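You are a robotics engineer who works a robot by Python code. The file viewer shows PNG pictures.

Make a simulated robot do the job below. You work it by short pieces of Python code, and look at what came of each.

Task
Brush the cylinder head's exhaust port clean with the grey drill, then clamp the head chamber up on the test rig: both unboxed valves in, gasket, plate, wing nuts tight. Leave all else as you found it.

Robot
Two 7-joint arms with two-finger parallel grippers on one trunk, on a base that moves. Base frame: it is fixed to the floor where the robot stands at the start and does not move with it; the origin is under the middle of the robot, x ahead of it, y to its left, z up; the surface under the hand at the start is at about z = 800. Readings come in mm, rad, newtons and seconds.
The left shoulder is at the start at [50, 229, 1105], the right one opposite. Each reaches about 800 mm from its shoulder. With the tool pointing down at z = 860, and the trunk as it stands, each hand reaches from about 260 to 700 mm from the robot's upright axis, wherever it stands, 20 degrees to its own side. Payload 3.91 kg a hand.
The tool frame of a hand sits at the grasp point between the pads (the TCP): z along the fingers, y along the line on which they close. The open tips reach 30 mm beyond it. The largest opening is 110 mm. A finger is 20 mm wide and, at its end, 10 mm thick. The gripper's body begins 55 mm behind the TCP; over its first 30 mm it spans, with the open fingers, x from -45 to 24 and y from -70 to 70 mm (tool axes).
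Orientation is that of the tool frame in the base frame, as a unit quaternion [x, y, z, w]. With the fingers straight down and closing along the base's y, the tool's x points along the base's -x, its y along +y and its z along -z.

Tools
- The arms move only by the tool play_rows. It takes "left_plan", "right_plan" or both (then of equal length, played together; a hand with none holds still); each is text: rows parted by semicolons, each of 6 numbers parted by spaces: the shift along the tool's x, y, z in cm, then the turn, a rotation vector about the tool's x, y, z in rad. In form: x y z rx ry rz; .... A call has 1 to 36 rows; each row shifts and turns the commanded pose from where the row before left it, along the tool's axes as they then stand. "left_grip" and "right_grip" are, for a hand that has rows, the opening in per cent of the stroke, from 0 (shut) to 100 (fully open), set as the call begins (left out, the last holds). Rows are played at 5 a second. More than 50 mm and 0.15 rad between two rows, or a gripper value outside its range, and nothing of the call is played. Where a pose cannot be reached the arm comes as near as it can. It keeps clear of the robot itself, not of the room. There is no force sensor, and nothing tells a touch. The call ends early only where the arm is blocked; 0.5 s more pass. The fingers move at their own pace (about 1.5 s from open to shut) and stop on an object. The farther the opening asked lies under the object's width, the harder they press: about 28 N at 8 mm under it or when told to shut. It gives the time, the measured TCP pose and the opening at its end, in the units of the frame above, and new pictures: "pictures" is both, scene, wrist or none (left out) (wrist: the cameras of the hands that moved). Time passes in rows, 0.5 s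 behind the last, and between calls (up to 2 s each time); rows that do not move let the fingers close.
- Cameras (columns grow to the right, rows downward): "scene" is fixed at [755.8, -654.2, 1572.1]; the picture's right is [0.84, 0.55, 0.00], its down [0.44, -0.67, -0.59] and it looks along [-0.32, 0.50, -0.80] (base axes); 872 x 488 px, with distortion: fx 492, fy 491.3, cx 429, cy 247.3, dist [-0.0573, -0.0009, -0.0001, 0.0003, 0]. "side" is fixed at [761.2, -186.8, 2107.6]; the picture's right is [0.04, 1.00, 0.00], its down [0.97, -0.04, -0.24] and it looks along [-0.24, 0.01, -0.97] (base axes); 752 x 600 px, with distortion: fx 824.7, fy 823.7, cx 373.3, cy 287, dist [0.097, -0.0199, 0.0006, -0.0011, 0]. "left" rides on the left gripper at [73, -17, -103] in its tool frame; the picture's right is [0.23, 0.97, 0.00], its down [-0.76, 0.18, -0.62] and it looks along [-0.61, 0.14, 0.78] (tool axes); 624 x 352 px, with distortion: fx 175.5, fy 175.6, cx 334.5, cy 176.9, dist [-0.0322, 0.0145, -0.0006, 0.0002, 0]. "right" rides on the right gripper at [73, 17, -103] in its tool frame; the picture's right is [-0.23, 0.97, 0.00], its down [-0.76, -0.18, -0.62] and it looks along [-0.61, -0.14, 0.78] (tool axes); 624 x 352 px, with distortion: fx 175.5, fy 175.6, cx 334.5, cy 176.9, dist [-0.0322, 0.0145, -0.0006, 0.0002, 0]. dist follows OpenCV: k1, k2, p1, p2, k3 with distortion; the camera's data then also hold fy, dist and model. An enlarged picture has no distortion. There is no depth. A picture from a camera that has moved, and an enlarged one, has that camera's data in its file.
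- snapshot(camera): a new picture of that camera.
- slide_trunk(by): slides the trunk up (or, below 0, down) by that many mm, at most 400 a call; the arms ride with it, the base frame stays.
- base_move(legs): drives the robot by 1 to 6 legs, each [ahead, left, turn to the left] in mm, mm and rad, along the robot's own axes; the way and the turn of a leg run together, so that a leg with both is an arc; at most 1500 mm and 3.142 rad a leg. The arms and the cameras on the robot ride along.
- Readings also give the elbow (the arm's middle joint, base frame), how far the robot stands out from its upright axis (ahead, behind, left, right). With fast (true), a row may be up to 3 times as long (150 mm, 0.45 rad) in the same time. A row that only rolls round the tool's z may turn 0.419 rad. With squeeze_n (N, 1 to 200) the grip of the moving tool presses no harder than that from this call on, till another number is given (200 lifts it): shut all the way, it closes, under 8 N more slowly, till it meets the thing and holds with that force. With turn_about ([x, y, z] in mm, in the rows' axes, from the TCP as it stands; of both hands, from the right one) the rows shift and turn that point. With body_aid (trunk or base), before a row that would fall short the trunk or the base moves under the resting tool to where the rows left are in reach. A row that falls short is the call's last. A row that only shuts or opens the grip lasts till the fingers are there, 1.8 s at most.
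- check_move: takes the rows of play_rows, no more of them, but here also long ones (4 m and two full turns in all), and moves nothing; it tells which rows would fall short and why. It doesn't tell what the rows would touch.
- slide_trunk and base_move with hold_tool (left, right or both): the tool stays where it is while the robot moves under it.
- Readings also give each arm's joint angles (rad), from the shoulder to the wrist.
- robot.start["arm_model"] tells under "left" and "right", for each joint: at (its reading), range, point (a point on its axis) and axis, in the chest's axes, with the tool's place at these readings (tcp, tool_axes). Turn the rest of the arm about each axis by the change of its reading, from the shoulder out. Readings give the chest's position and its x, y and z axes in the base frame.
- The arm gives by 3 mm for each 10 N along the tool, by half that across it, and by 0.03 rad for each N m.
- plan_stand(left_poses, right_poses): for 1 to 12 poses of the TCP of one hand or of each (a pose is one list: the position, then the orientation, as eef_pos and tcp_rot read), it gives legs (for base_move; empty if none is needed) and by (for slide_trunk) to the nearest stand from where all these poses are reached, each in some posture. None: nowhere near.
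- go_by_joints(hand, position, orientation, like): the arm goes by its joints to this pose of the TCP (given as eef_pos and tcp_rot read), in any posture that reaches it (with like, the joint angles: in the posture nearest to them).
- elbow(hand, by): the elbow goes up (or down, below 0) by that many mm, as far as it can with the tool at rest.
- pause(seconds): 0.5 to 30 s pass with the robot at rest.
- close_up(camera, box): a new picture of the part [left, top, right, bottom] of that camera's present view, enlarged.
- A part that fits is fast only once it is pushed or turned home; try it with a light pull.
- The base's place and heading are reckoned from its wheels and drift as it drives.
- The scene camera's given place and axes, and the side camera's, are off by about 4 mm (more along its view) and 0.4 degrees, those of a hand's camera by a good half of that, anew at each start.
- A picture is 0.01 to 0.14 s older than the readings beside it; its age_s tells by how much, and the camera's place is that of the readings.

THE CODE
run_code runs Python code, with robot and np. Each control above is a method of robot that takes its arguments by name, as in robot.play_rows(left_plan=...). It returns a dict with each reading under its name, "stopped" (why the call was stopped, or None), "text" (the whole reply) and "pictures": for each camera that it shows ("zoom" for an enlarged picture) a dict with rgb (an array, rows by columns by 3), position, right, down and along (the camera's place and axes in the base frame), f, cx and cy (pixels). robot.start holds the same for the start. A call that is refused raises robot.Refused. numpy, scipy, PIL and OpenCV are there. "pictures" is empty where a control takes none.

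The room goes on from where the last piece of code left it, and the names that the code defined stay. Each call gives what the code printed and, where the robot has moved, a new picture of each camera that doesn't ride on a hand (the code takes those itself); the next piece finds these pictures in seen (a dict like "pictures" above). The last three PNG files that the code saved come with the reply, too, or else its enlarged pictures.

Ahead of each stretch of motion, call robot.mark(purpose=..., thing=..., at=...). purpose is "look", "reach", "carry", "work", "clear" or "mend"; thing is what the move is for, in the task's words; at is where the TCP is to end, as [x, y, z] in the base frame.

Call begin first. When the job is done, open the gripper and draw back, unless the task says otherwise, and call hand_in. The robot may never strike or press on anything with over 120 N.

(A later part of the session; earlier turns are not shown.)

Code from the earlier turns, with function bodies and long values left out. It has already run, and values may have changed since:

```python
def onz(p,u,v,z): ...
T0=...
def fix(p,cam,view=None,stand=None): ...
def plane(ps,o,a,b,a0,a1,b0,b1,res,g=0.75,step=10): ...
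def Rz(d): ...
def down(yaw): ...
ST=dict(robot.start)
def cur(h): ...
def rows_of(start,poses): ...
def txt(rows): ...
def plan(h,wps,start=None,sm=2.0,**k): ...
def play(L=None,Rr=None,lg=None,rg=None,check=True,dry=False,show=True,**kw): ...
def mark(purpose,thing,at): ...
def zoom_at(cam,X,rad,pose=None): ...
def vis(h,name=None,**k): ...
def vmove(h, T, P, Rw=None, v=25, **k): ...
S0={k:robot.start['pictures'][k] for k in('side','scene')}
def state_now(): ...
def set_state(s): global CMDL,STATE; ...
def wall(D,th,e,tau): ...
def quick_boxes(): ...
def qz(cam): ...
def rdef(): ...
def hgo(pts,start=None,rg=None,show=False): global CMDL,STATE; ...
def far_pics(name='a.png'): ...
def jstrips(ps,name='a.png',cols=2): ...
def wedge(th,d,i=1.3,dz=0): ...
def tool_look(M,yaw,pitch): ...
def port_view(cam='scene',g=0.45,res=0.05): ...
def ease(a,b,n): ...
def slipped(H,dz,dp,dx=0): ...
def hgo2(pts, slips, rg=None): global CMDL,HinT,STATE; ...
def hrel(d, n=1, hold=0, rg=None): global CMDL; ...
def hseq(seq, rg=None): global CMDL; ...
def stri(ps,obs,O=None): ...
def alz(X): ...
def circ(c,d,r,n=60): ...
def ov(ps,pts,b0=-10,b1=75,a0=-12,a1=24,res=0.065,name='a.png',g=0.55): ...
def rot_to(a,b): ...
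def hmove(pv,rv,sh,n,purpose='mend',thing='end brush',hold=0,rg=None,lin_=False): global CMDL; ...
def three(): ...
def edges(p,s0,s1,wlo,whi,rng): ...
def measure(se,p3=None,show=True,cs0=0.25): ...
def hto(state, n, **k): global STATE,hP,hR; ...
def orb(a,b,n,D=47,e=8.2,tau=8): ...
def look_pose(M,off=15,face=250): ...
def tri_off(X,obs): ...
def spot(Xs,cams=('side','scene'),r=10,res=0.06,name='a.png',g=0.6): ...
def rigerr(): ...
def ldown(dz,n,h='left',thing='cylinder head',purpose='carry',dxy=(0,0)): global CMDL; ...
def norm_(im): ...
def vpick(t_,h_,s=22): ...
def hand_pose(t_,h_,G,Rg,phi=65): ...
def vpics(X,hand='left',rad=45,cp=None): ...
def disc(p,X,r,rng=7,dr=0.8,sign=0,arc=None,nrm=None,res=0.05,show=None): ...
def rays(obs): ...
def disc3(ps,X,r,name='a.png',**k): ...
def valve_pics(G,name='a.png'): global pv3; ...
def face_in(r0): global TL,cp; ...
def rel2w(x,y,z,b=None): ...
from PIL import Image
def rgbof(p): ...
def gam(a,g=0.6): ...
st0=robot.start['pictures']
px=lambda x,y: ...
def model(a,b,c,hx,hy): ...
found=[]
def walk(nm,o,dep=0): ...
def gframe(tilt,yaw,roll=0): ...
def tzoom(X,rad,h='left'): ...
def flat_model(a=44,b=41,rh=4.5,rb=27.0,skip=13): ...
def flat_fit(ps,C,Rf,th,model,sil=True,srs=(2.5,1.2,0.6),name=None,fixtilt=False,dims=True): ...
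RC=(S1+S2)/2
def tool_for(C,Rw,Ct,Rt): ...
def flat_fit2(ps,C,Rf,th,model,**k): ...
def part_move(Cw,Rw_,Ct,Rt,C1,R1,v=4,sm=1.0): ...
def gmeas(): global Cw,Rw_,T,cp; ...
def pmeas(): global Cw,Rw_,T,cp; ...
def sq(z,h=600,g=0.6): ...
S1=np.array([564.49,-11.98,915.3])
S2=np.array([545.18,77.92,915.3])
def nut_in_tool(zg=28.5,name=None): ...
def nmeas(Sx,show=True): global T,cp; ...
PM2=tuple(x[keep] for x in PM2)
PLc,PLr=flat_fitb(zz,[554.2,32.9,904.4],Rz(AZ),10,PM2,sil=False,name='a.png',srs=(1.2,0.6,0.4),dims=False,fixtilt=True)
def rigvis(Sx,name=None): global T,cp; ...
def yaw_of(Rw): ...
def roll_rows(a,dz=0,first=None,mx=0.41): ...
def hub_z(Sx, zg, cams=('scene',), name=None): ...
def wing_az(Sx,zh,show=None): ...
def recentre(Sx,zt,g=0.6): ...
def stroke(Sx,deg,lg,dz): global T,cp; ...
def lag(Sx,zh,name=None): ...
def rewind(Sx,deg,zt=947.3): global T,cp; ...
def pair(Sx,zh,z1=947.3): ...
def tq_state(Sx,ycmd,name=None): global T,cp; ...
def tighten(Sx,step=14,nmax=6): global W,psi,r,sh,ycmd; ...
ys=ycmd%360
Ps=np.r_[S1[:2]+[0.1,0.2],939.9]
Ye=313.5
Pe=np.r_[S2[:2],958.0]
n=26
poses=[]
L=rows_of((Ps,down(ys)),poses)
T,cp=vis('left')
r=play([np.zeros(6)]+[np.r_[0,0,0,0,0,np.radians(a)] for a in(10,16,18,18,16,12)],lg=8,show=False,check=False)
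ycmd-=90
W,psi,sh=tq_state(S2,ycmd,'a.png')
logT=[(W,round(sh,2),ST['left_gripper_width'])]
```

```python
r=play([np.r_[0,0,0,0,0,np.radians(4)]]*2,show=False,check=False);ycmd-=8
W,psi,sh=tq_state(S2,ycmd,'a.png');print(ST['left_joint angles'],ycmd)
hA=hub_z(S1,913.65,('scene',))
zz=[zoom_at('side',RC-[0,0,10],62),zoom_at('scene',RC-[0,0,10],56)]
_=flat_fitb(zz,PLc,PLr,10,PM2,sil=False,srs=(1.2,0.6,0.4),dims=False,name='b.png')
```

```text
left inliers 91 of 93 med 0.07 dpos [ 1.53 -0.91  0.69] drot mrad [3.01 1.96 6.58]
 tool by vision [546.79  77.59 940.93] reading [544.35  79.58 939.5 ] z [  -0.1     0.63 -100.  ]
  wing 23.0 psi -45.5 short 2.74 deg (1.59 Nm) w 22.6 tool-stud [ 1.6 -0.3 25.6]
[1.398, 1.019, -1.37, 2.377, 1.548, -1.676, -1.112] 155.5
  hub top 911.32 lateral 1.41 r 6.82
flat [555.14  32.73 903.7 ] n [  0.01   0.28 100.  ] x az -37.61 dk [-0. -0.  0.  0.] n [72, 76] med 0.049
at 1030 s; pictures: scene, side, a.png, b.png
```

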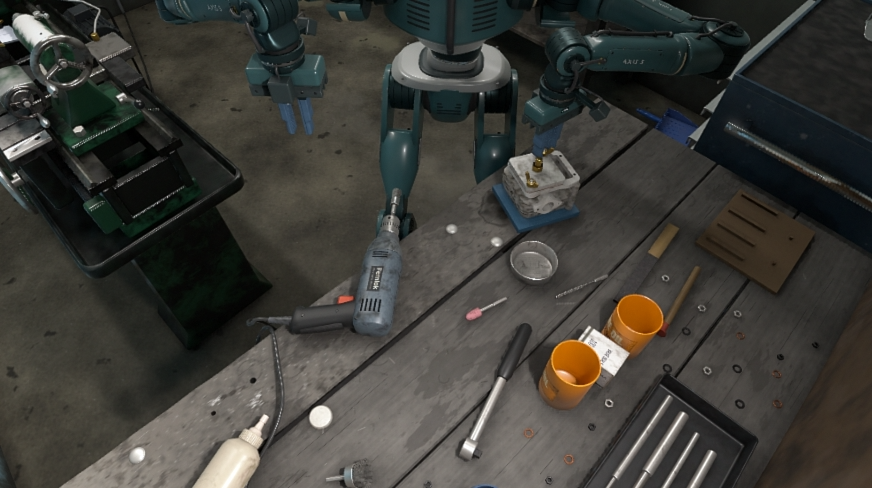

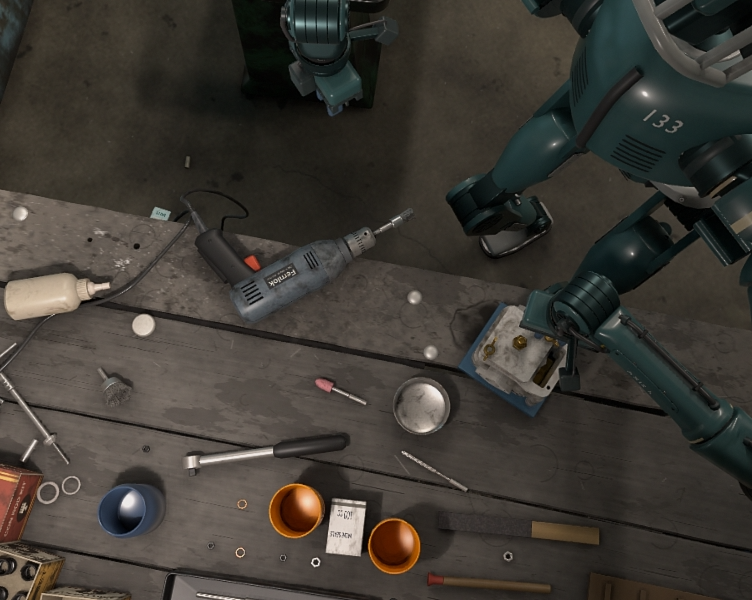

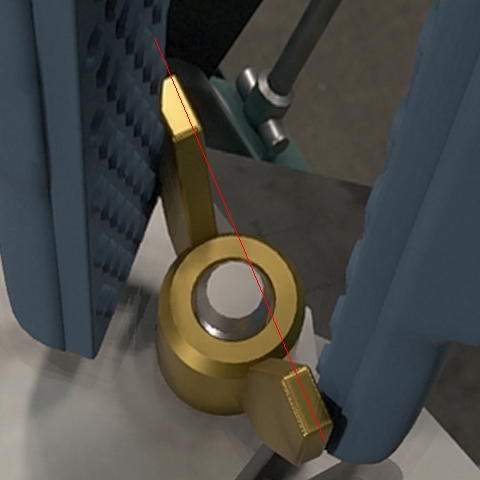

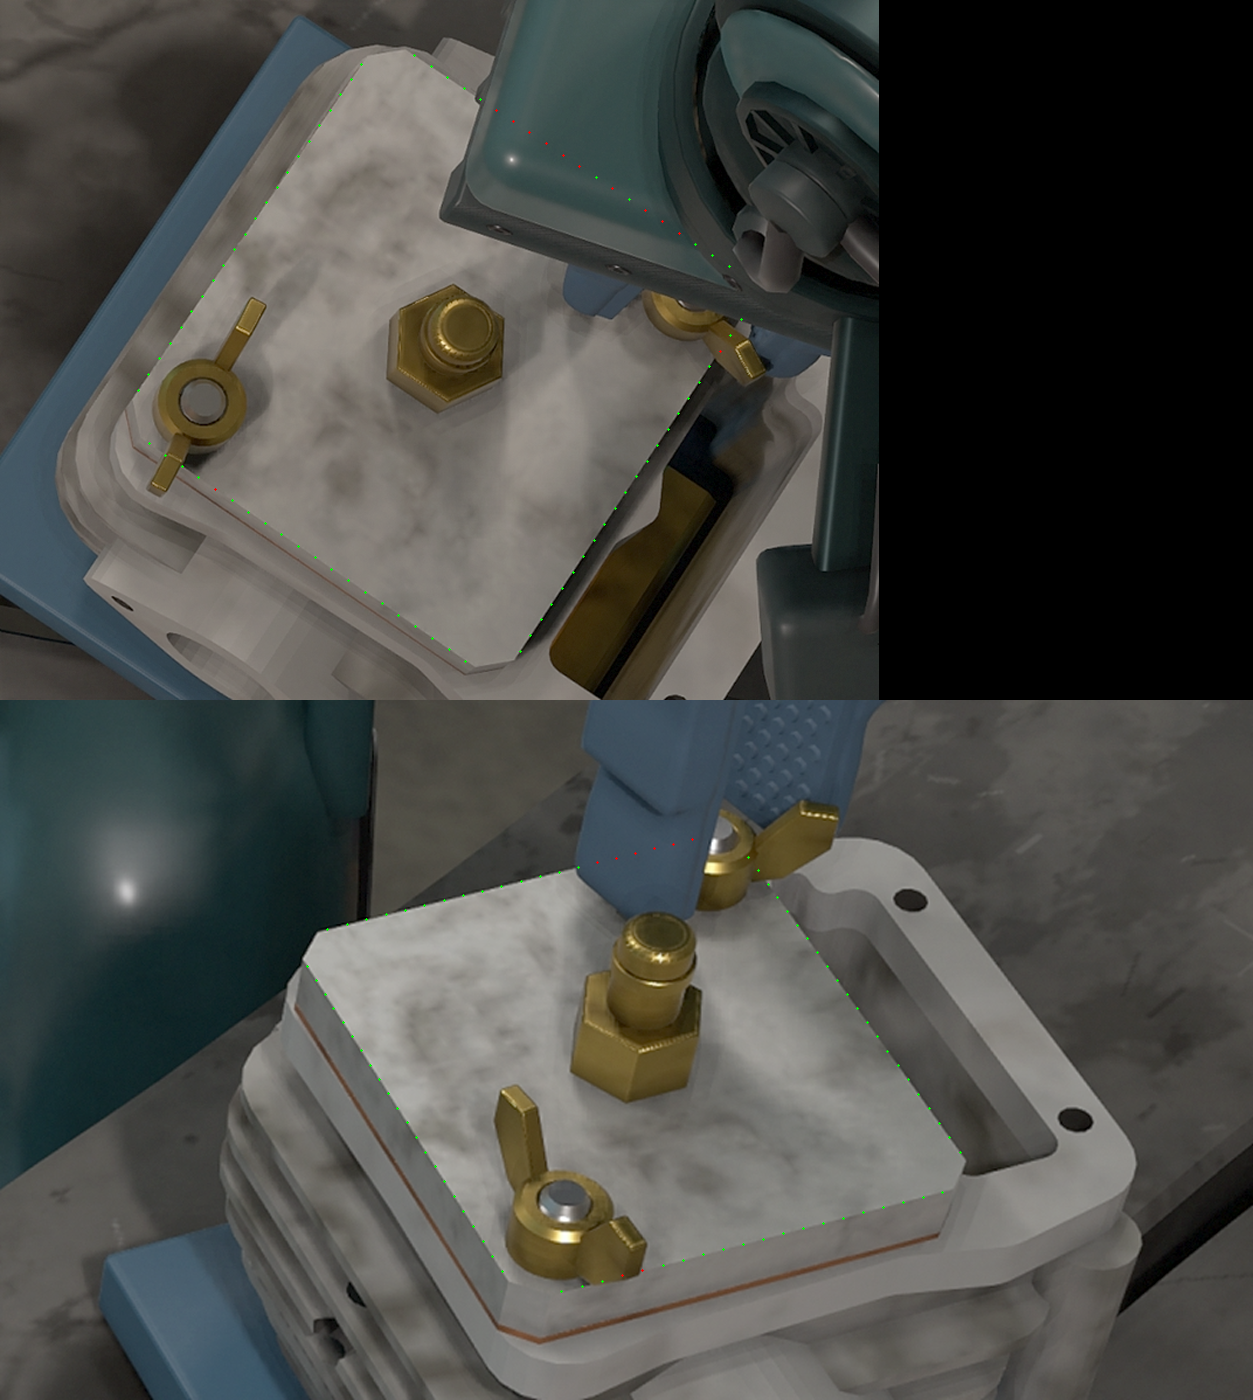

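```python
S1n=disc3([zoom_at('side',S1,10),zoom_at('scene',S1,10)],S1+[-1.2,-0.3,0],2.95,name=None,rng=2,dr=0.3);print(S1n-S1)
Ps=np.r_[S2[:2]+[0.2,-0.2],940.2];Pe=np.r_[S1n[:2]+[0.4,0],958.0];ys=ycmd;Ye=125.0
L=plan('left',[(Ps+[0,0,1.0],down(ys+9),4),(Ps+[0,0,28],down(ys+10),14),(Ps*0.8+Pe*0.2+[0,0,31],down(ys),20),(Ps*0.15+Pe*0.85+[0,0,19],down(Ye+4),22),(Pe,down(Ye),12)],start=(Ps,down(ys)),sm=1.5)
print(len(L),robot.check_move(left_plan=txt(L))['text'])
mark('reach','wing nut',np.r_[S1n[:2],941])
r=play(L,lg=30,check=False);ycmd=Ye
T,cp=vis('left')
S1n=disc3([zoom_at('left',S1n,12,cp),zoom_at('scene',S1n,10)],S1n,2.95,name=None,rng=1.5,dr=0.3);S1n[2]=915.3;print('tool-stud',T[0]-S1n)
W=wing_az(S1n,914.1,'a.png');print(W,'psi',(W-90-yaw_of(T[1])+90)%180-90,'short',(yaw_of(cur('left')[1])-ycmd+180)%360-180)
```

```text
disc [563.38 -11.54 914.76] resid [0.13, 0.13] radii [np.float64(3.25), np.float64(2.95)]
[-1.11  0.44 -0.54]
12 every row is in reach
t 1032.5 stopped: None
  left [562.54 -10.56 957.  ] yaw 124.7 z [   0.54    0.18 -100.  ] w 29.9 q [ 1.43  0.8  -1.34  2.04  1.54 -1.74 -1.82]
  right [ 216.67 -228.82 1059.4 ] yaw -60.6 z [  -0.27   -0.08 -100.  ] w 18.4 q [ 1.79  0.95 -1.44  1.88  1.79 -1.82  0.97]
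left inliers 126 of 131 med 0.10 dpos [ 0.12 -1.52  1.36] drot mrad [-0.7  -1.37  4.01]
 tool by vision [563.13 -11.99 959.11] reading [562.54 -10.56 957.  ] z [   0.69   -0.14 -100.  ]
disc [563.32 -12.06 915.41] resid [0.29, 0.29] radii [np.float64(2.91), np.float64(2.97)]
tool-stud [-0.19  0.07 43.81]
147.0 psi -67.92574863678438 short -0.3344870241550666
at 1032 s; pictures: scene, side, a.png
```

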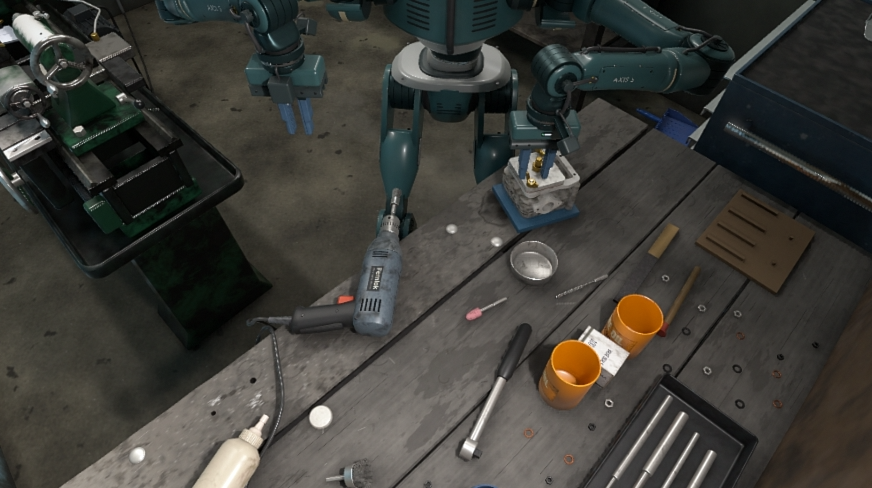

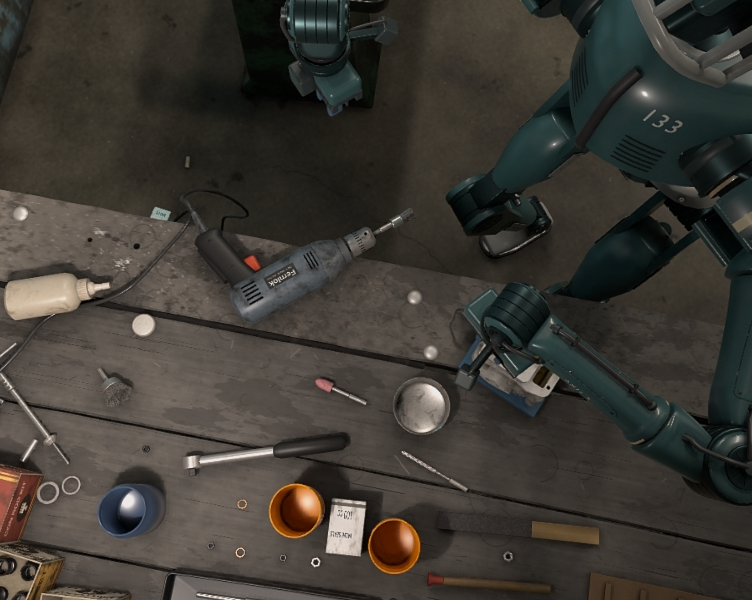

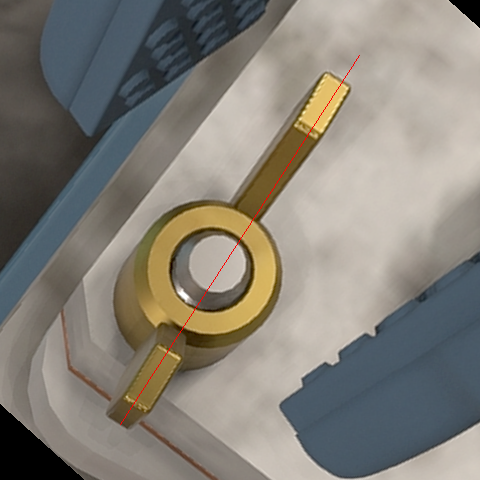

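```python
r=play(vmove('left',T,np.r_[S1n[:2],941.2],T[1],v=8,sm=1),check=False,show=False)
T,cp=vis('left');print('tool-stud',T[0]-S1n);assert np.linalg.norm((T[0]-S1n)[:2])<1.8 and T[0][2]<943
mark('work','wing nut',np.r_[S1n[:2],941])
r=play([np.zeros(6)]+[np.r_[0,0,0,0,0,np.radians(a)] for a in(7,7,5)],lg=8,show=False,check=False);ycmd-=19
W,psi,sh=tq_state(S1n,ycmd,'a.png')
```

```text
left inliers 122 of 130 med 0.09 dpos [ 0.76 -1.45  0.65] drot mrad [-0.59 -0.12  3.87]
 tool by vision [564.22 -11.8  940.67] reading [563.01  -9.45 941.2 ] z [   0.62   -0.06 -100.  ]
tool-stud [ 0.9   0.26 25.37]
left inliers 119 of 120 med 0.10 dpos [2.19 0.62 0.09] drot mrad [-0.31 -0.77  7.91]
 tool by vision [564.28 -13.14 940.32] reading [562.91 -12.65 939.6 ] z [   0.23   -0.29 -100.  ]
  wing 146.0 psi -52.6 short 2.16 deg (1.25 Nm) w 18.5 tool-stud [ 1.  -1.1 25. ]
at 1035 s; pictures: scene, side, a.png
```

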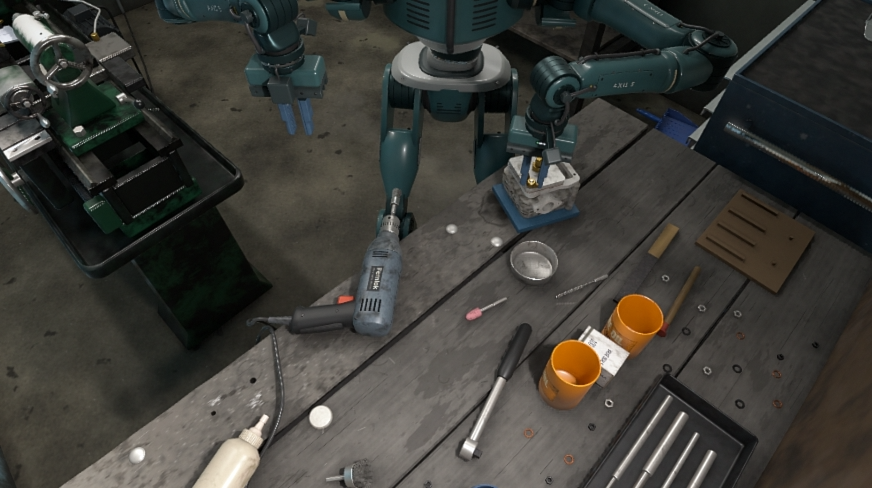

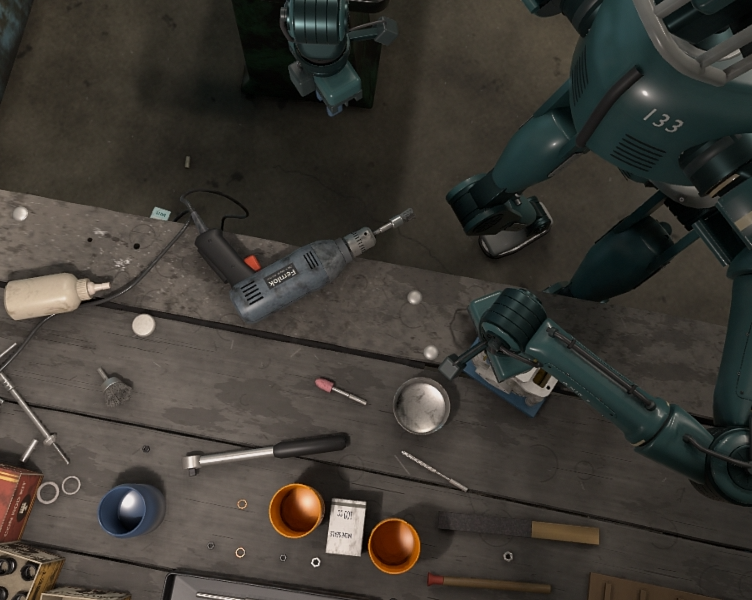

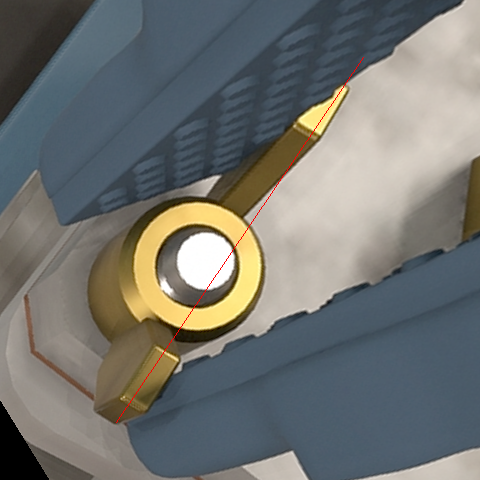

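```python
Ps=np.r_[S1n[:2]+[0.5,0],940.3];ys=ycmd;Pe=np.array([690,40,1090.])
L=plan('left',[(Ps+[0,0,1.0],down(ys+9),4),(Ps+[0,0,45],down(ys+10),18),(Ps+[25,8,95],down(ys+25),30),(Pe,down(ys+75),35)],start=(Ps,down(ys)),sm=1.5)
print(len(L),robot.check_move(left_plan=txt(L))['text'])
mark('clear','wing nut',Pe)
r=play(L[:5],lg=34,check=False,show=False);print(cur('left')[0])
r=play(L[5:],[np.zeros(6)],lg=100,rg=100,check=False)
zz=[zoom_at('side',RC-[0,0,20],90),zoom_at('scene',RC-[0,0,35],85)]
Image.fromarray(np.hstack([sq(z,650,0.75) for z in zz])).save('a.png')
_=flat_fitb([zoom_at('side',RC-[0,0,10],62),zoom_at('scene',RC-[0,0,10],56)],[555.1,32.7,903.8],Rz(-37.6),10,PM2,sil=False,srs=(1.2,0.6,0.4),dims=False)
n1=robot.snapshot(camera='side')['pictures']['side']['rgb'];n2=robot.snapshot(camera='scene')['pictures']['scene']['rgb']
Image.fromarray(gam(np.hstack([st0['side']['rgb'],n1]),0.7)).resize((1880,750),Image.LANCZOS).save('b.png')
Image.fromarray(gam(np.vstack([st0['scene']['rgb'],n2]),0.7)).resize((1308,1464),Image.LANCZOS).save('c.png')
```

```text
14 every row is in reach
[569.49  -8.83 997.9 ]
t 1039.7 stopped: None
  left [ 687.15   39.78 1090.1 ] yaw -179.3 z [   0.6    -0.19 -100.  ] w 100.4 q [ 1.87  1.07 -1.43  1.83  1.82 -1.92 -1.25]
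  right [ 216.47 -228.83 1059.4 ] yaw -60.6 z [  -0.17    0.1  -100.  ] w 100.2 q [ 1.79  0.94 -1.43  1.88  1.8  -1.83  0.97]
flat [555.13  32.73 903.68] n [  0.02   0.17 100.  ] x az -37.68 dk [-0. -0.  0.  0.] n [80, 77] med 0.050
at 1040 s; pictures: scene, side, a.png, b.png, c.png
```

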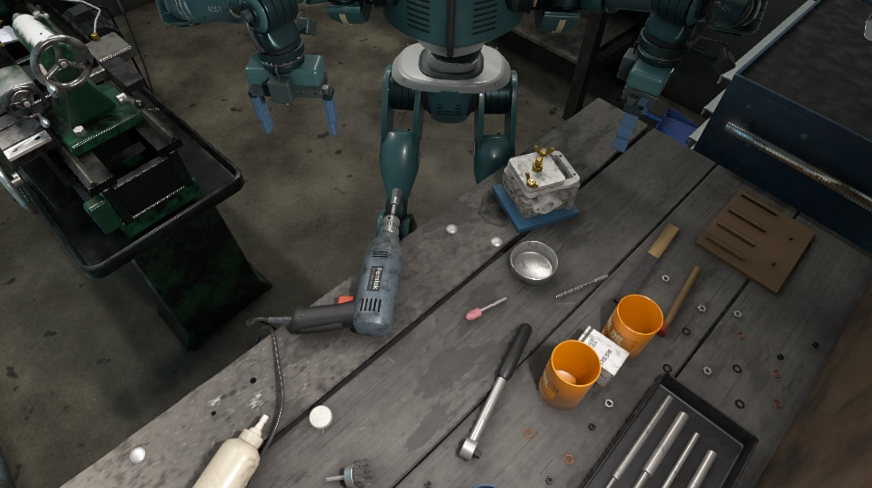

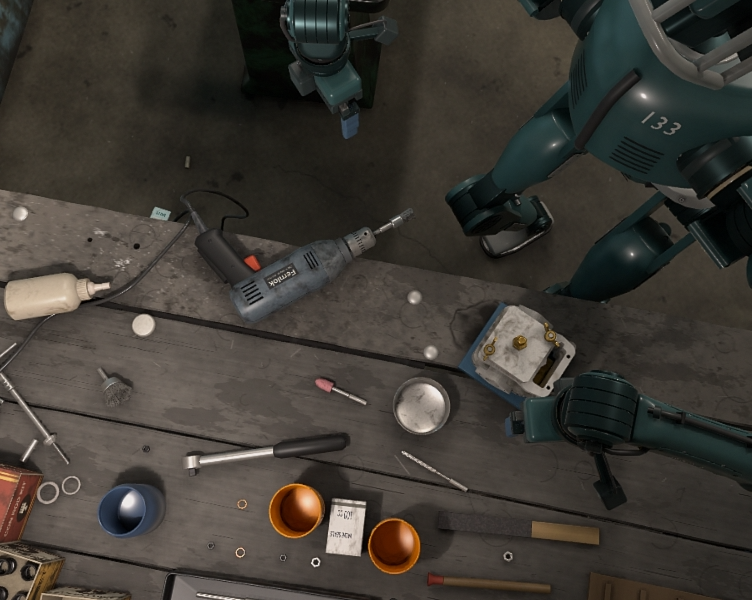

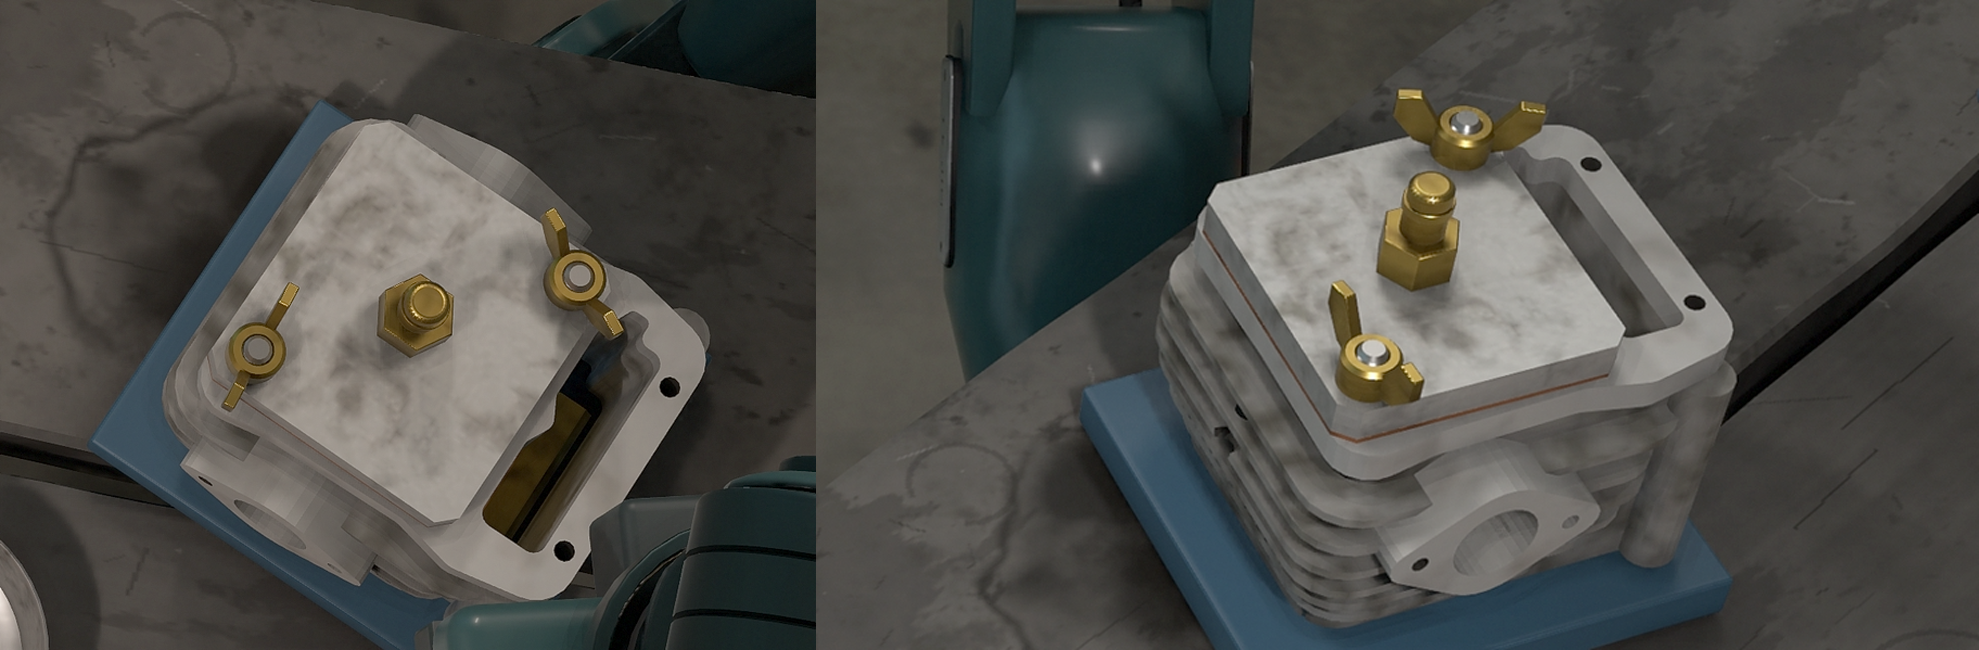

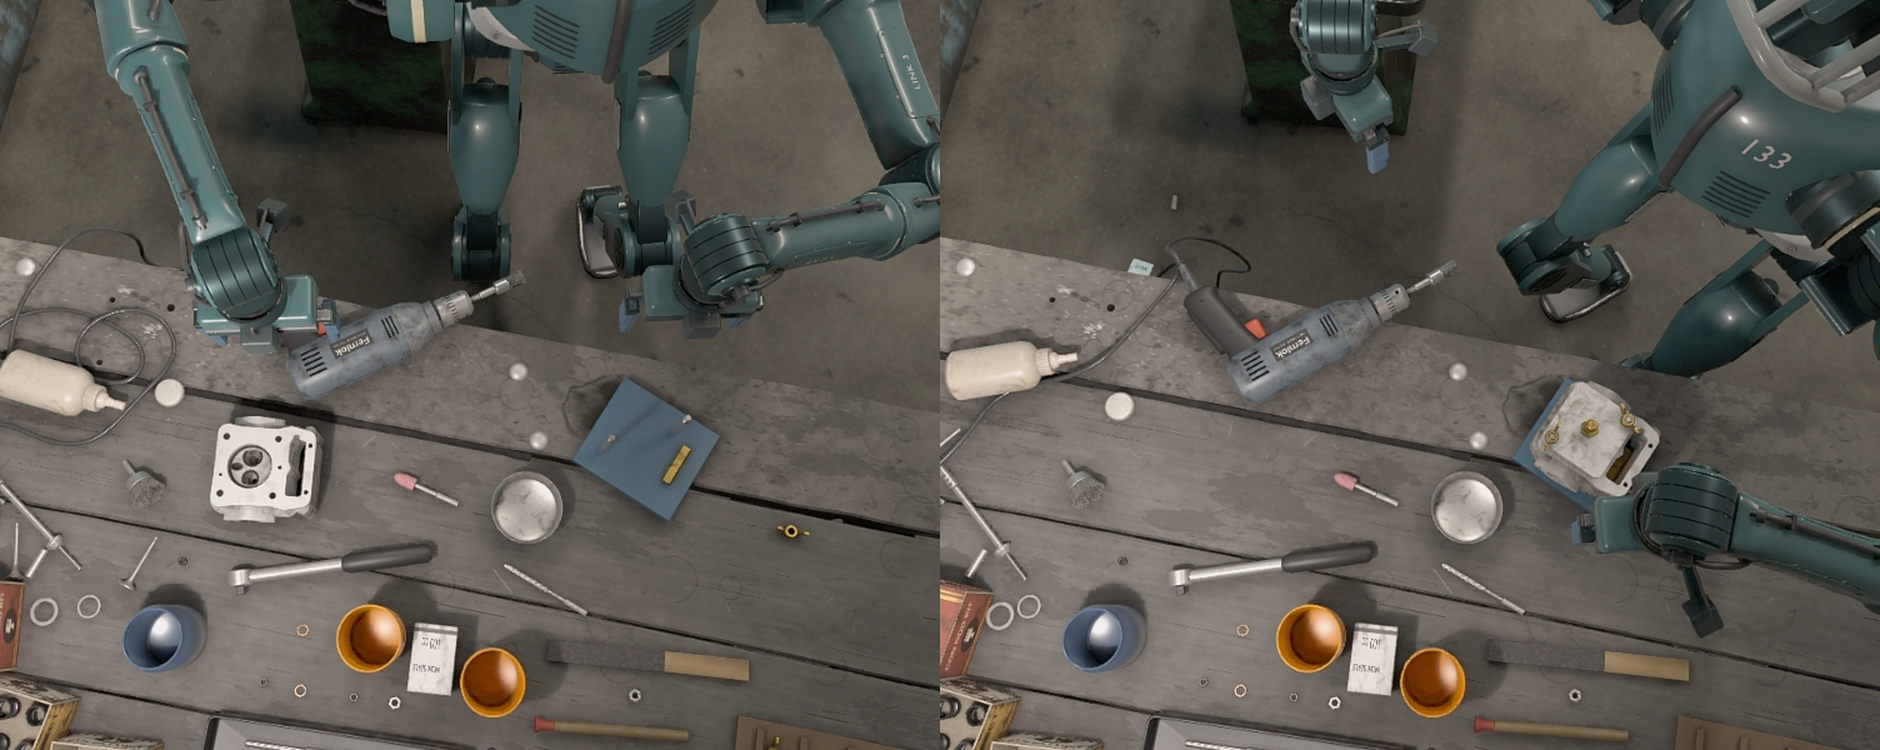

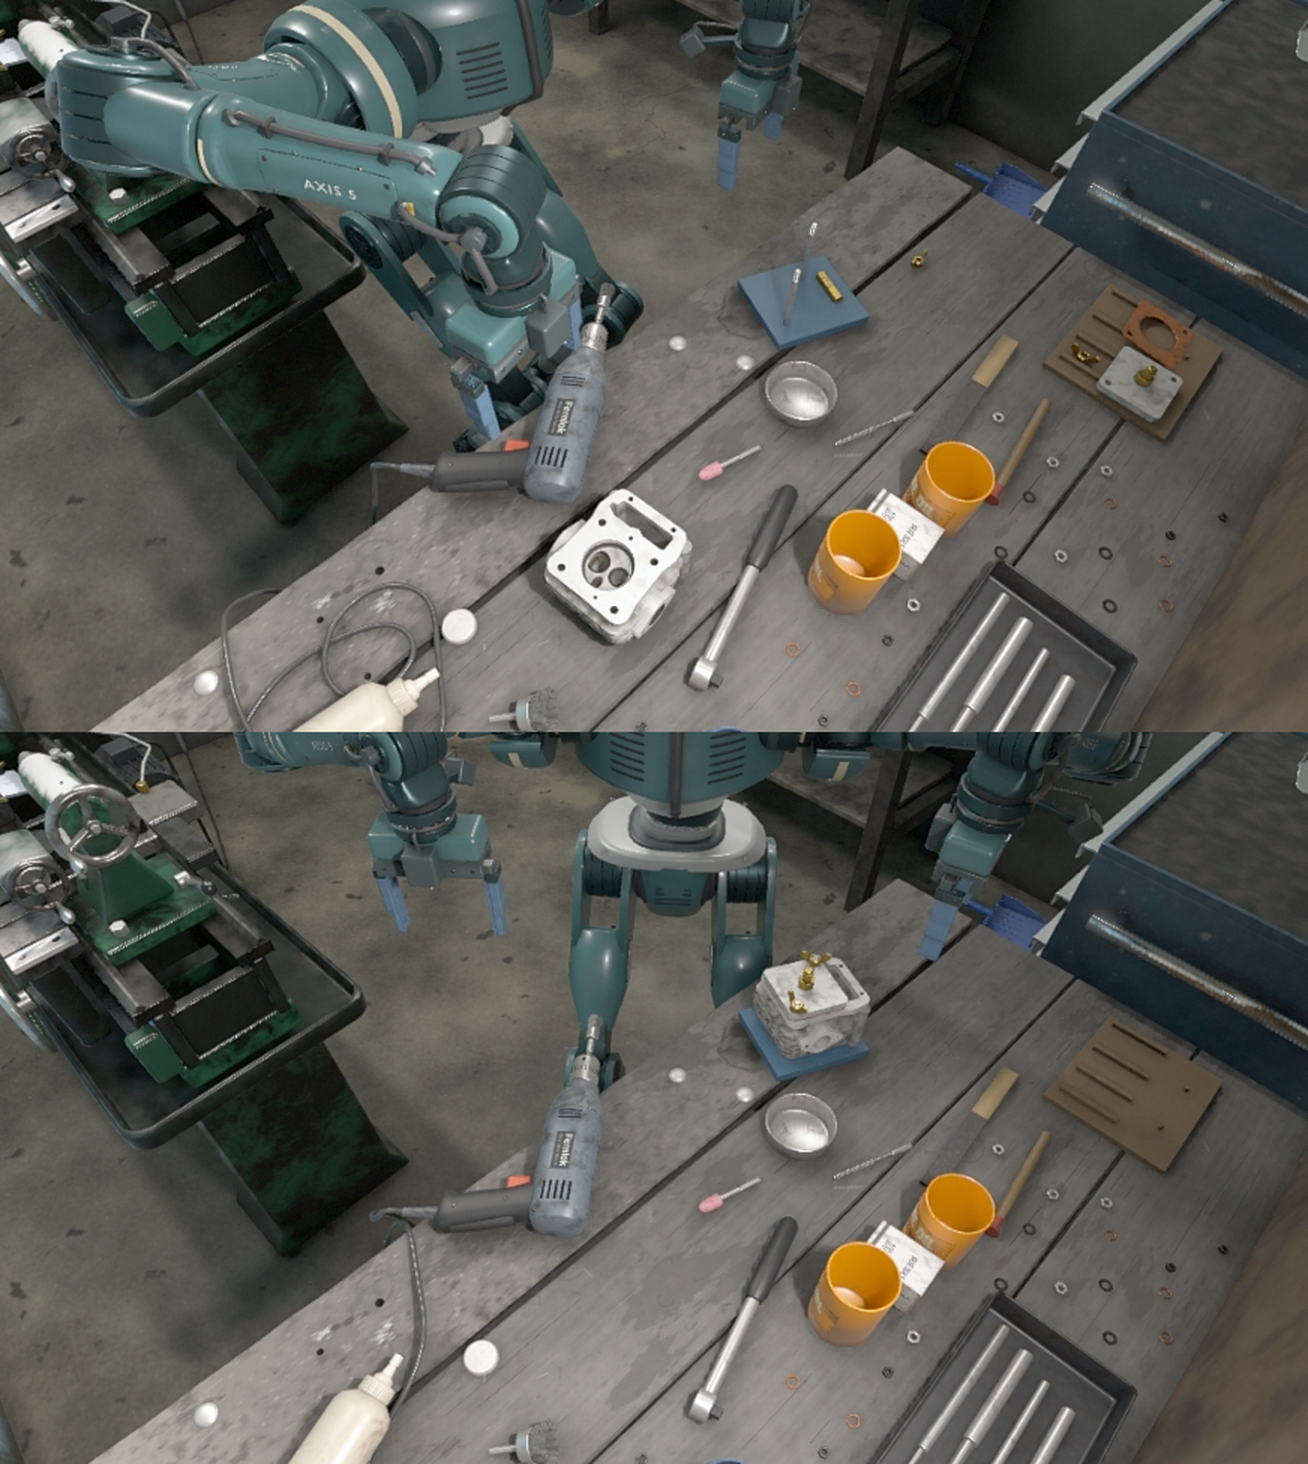

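```python
print({k:len(v) for k,v in T0.items()})
sd0=fix(S0['side'],'side');Xb0=onz(sd0,45,308,828);Xb1=onz(sd0,50,294,828);print(Xb0,Xb1)
old=[fix(t,'side') for t in T0['side']];oldc=[fix(t,'scene') for t in T0['scene']]
new=[zoom_at('side',Xb1,100)];newc=[zoom_at('scene',Xb1+[0,20,0],90)]
Xm=np.r_[(Xb0+Xb1)[:2]/2,828]
Image.fromarray(np.vstack([plane(p,Xm,[1,0,0],[0,1,0],-70,70,-90,130,0.16,g=0.9,step=20) for p in(old,new)])).save('a.png')
Image.fromarray(np.vstack([plane(p,Xm,[1,0,0],[0,1,0],-70,70,-90,130,0.16,g=0.9,step=20) for p in(oldc,newc)])).save('b.png')
```

```text
{'side': 12, 'scene': 16, 'right': 8, 'left': 8}
[ 455.04 -692.    828.  ] [ 432.73 -685.63  828.  ]
at 1040 s; pictures: a.png, b.png
```

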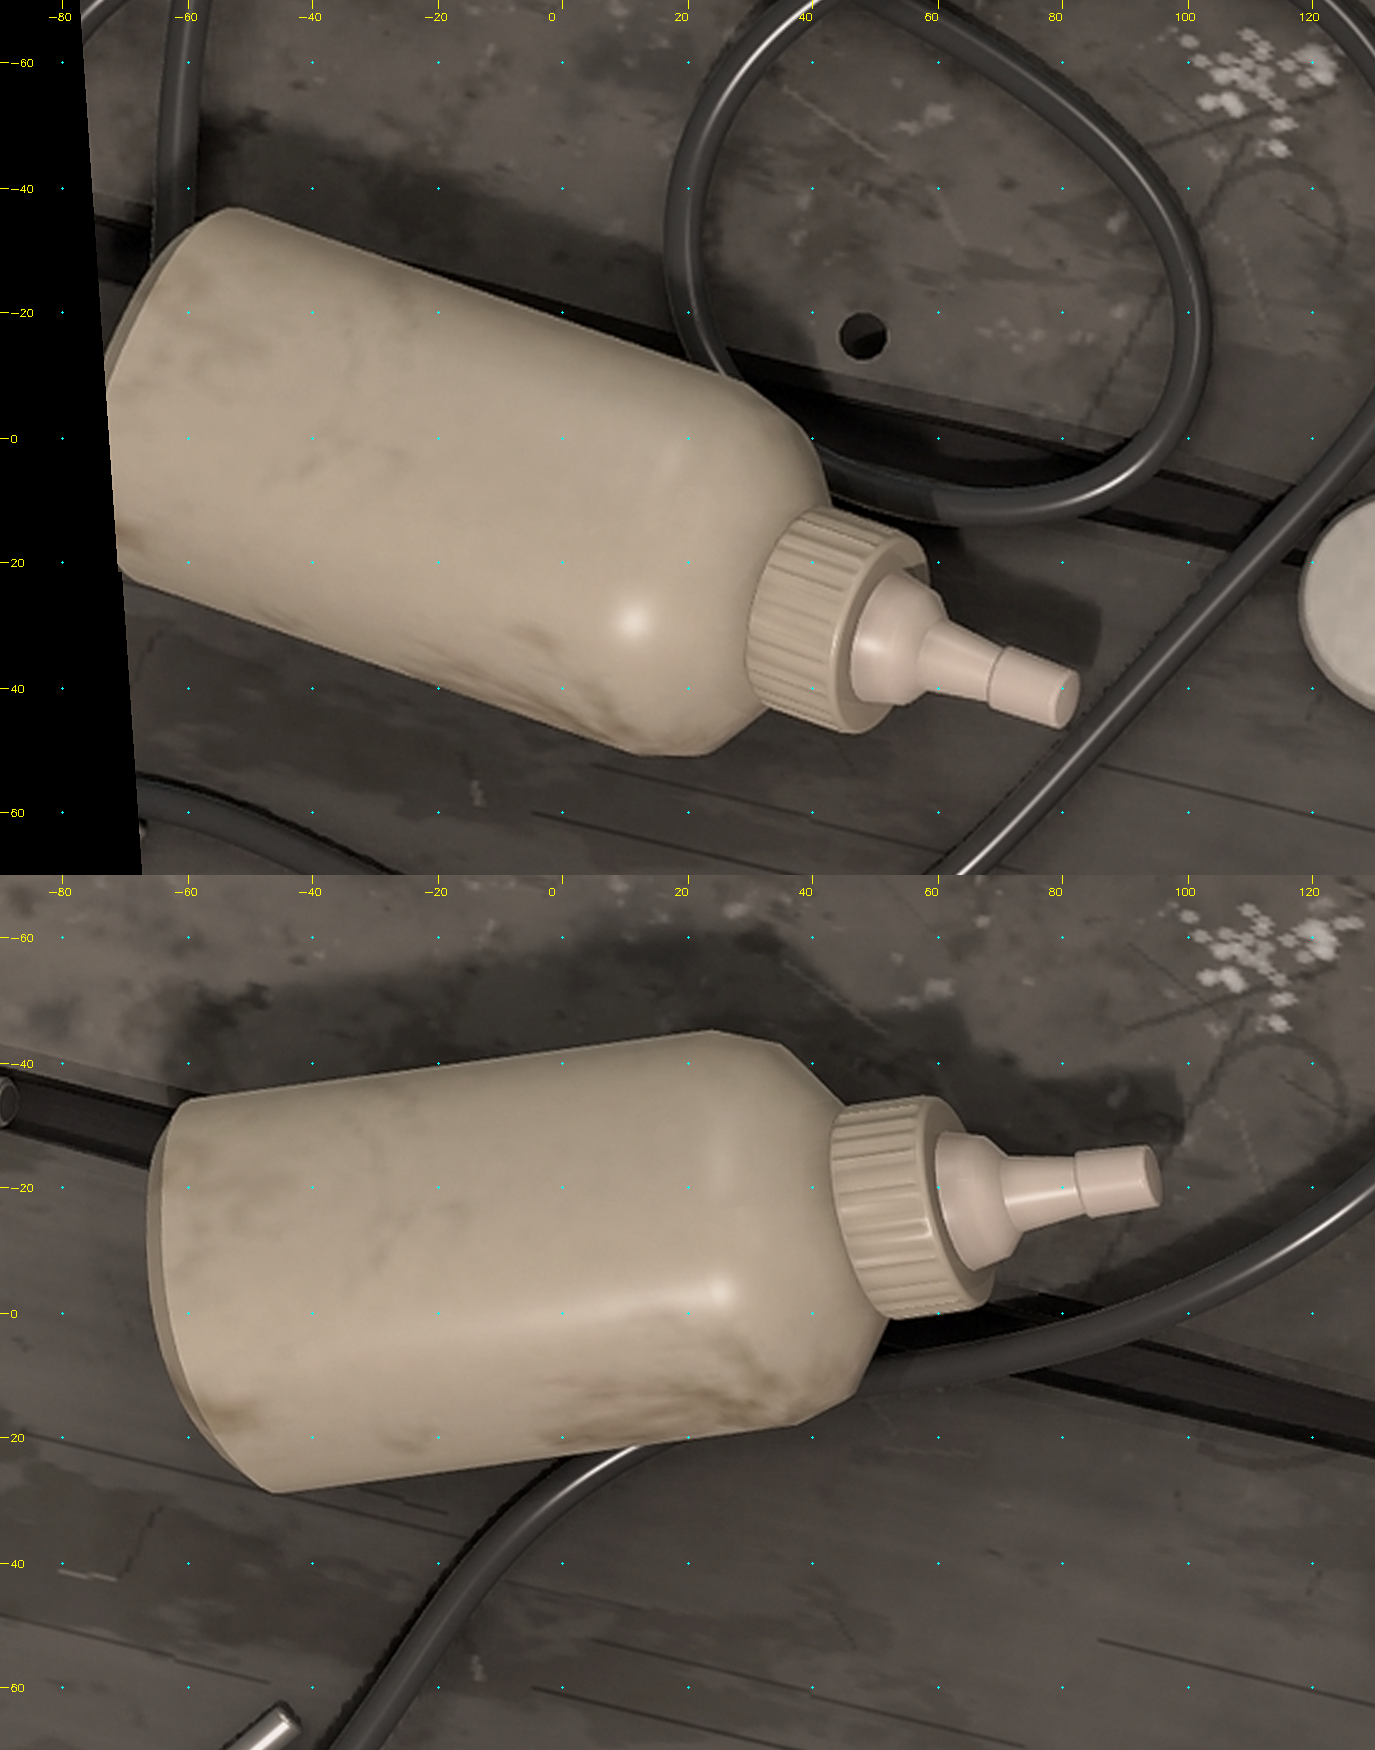

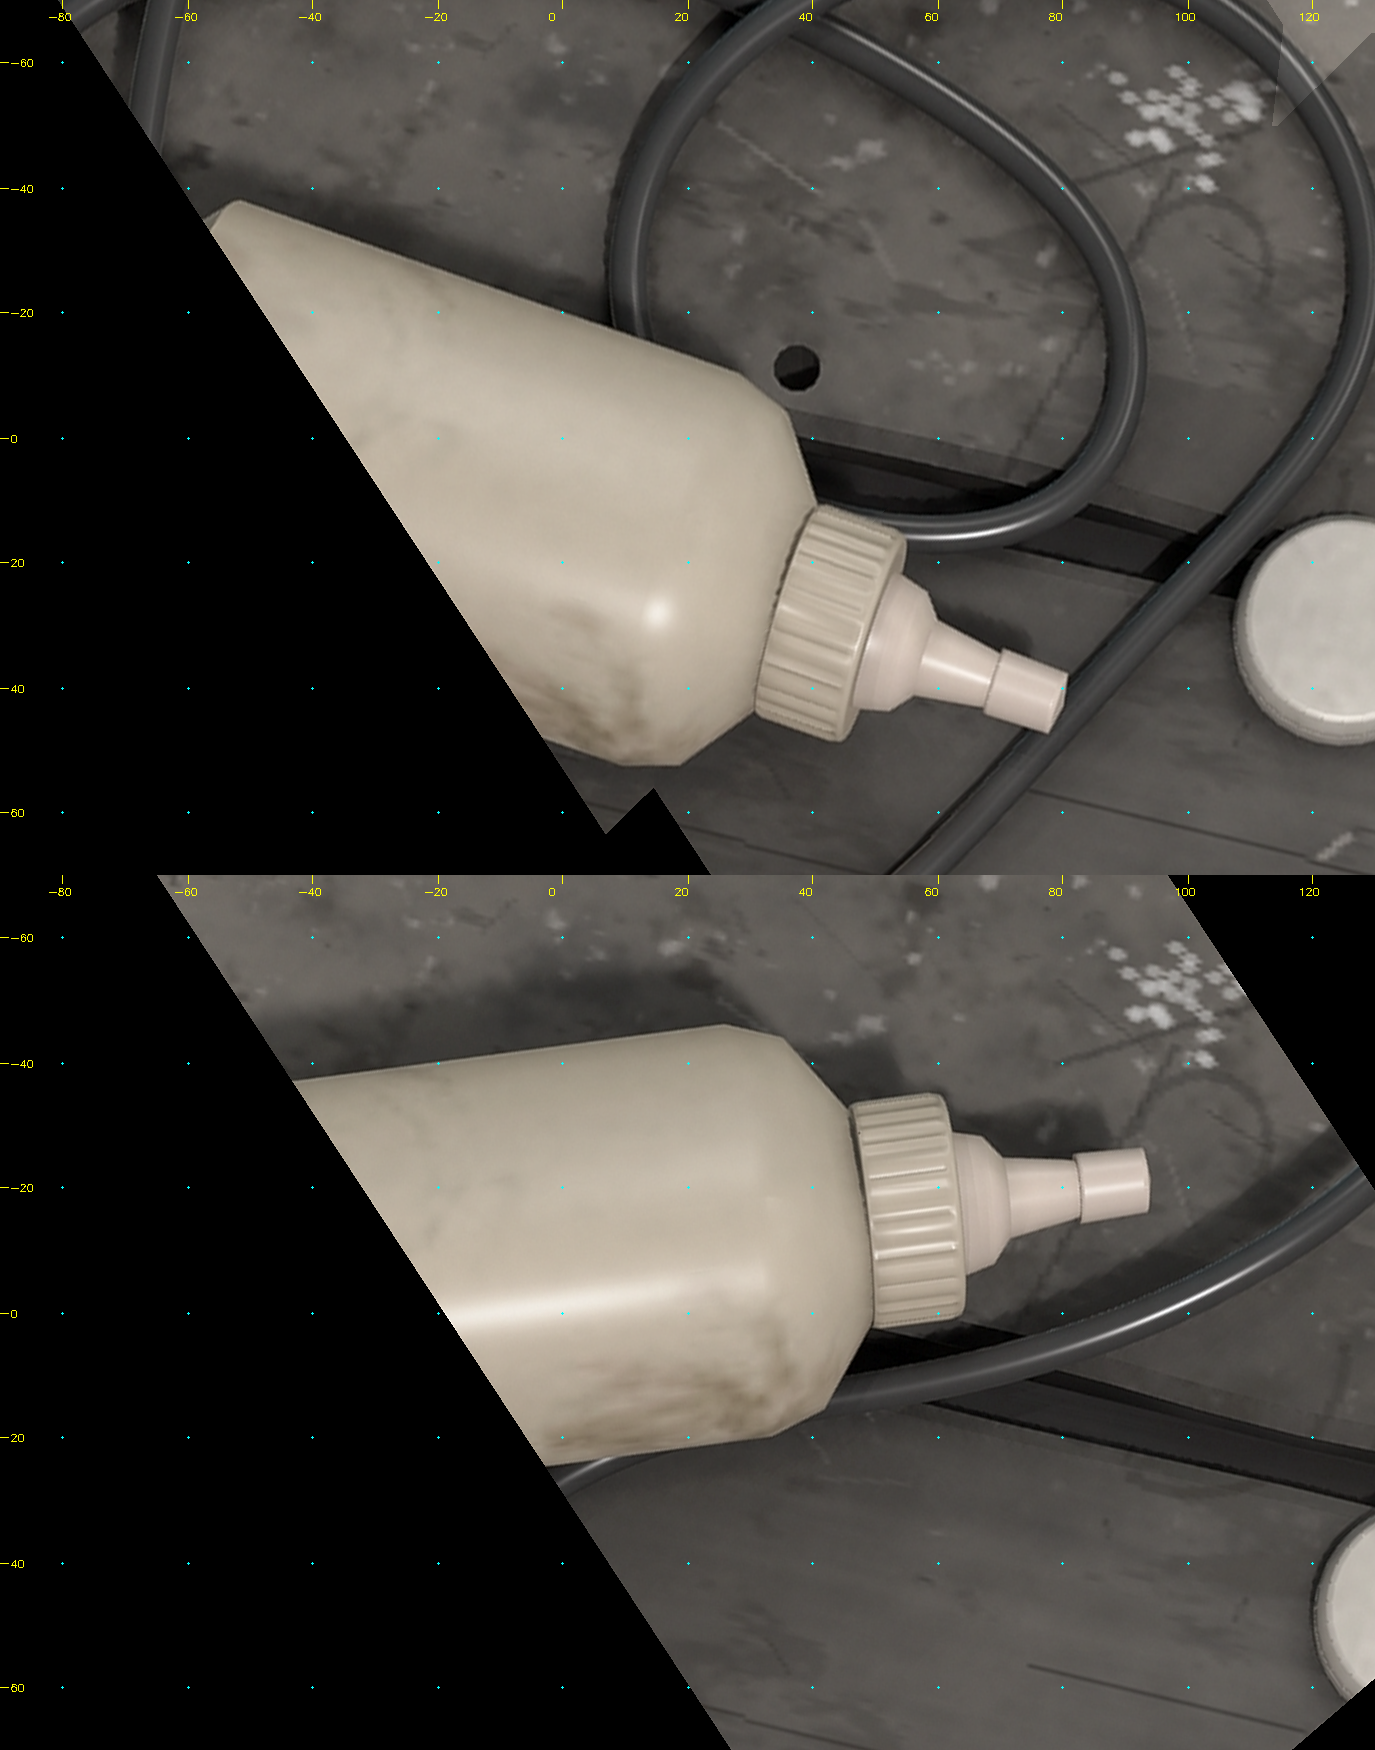

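```python
pre=[p for nm,p in found if nm=='sf'][0];print(pre['rgb'].shape)
now=robot.snapshot(camera='side')['pictures']['side']
if pre['rgb'].shape==now['rgb'].shape:
    Image.fromarray(gam(np.hstack([x['rgb'][190:600,0:200] for x in(st0['side'],pre,now)]),0.7)).resize((1800,1230),Image.LANCZOS).save('a.png')
Xk=onz(sd0,25,500,840);newk=[zoom_at('side',onz(sd0,x,y,830),75) for x,y in((40,400),(40,480),(40,560))]
Image.fromarray(np.hstack([plane(p,np.r_[Xk[:2],850],[1,0,0],[0,1,0],-190,150,-60,120,0.3,g=0.7,step=20) for p in(old,newk)])).save('b.png')
# hand cameras' wide views of the far end of the bench
r1=robot.snapshot(camera='left')['pictures']['left'];r2=robot.snapshot(camera='right')['pictures']['right']
Image.fromarray(gam(np.vstack([r1['rgb'],r2['rgb']]),0.7)).resize((1248,1408),Image.LANCZOS).save('c.png')
```

```text
(600, 752, 3)
at 1040 s; pictures: a.png, b.png, c.png
```

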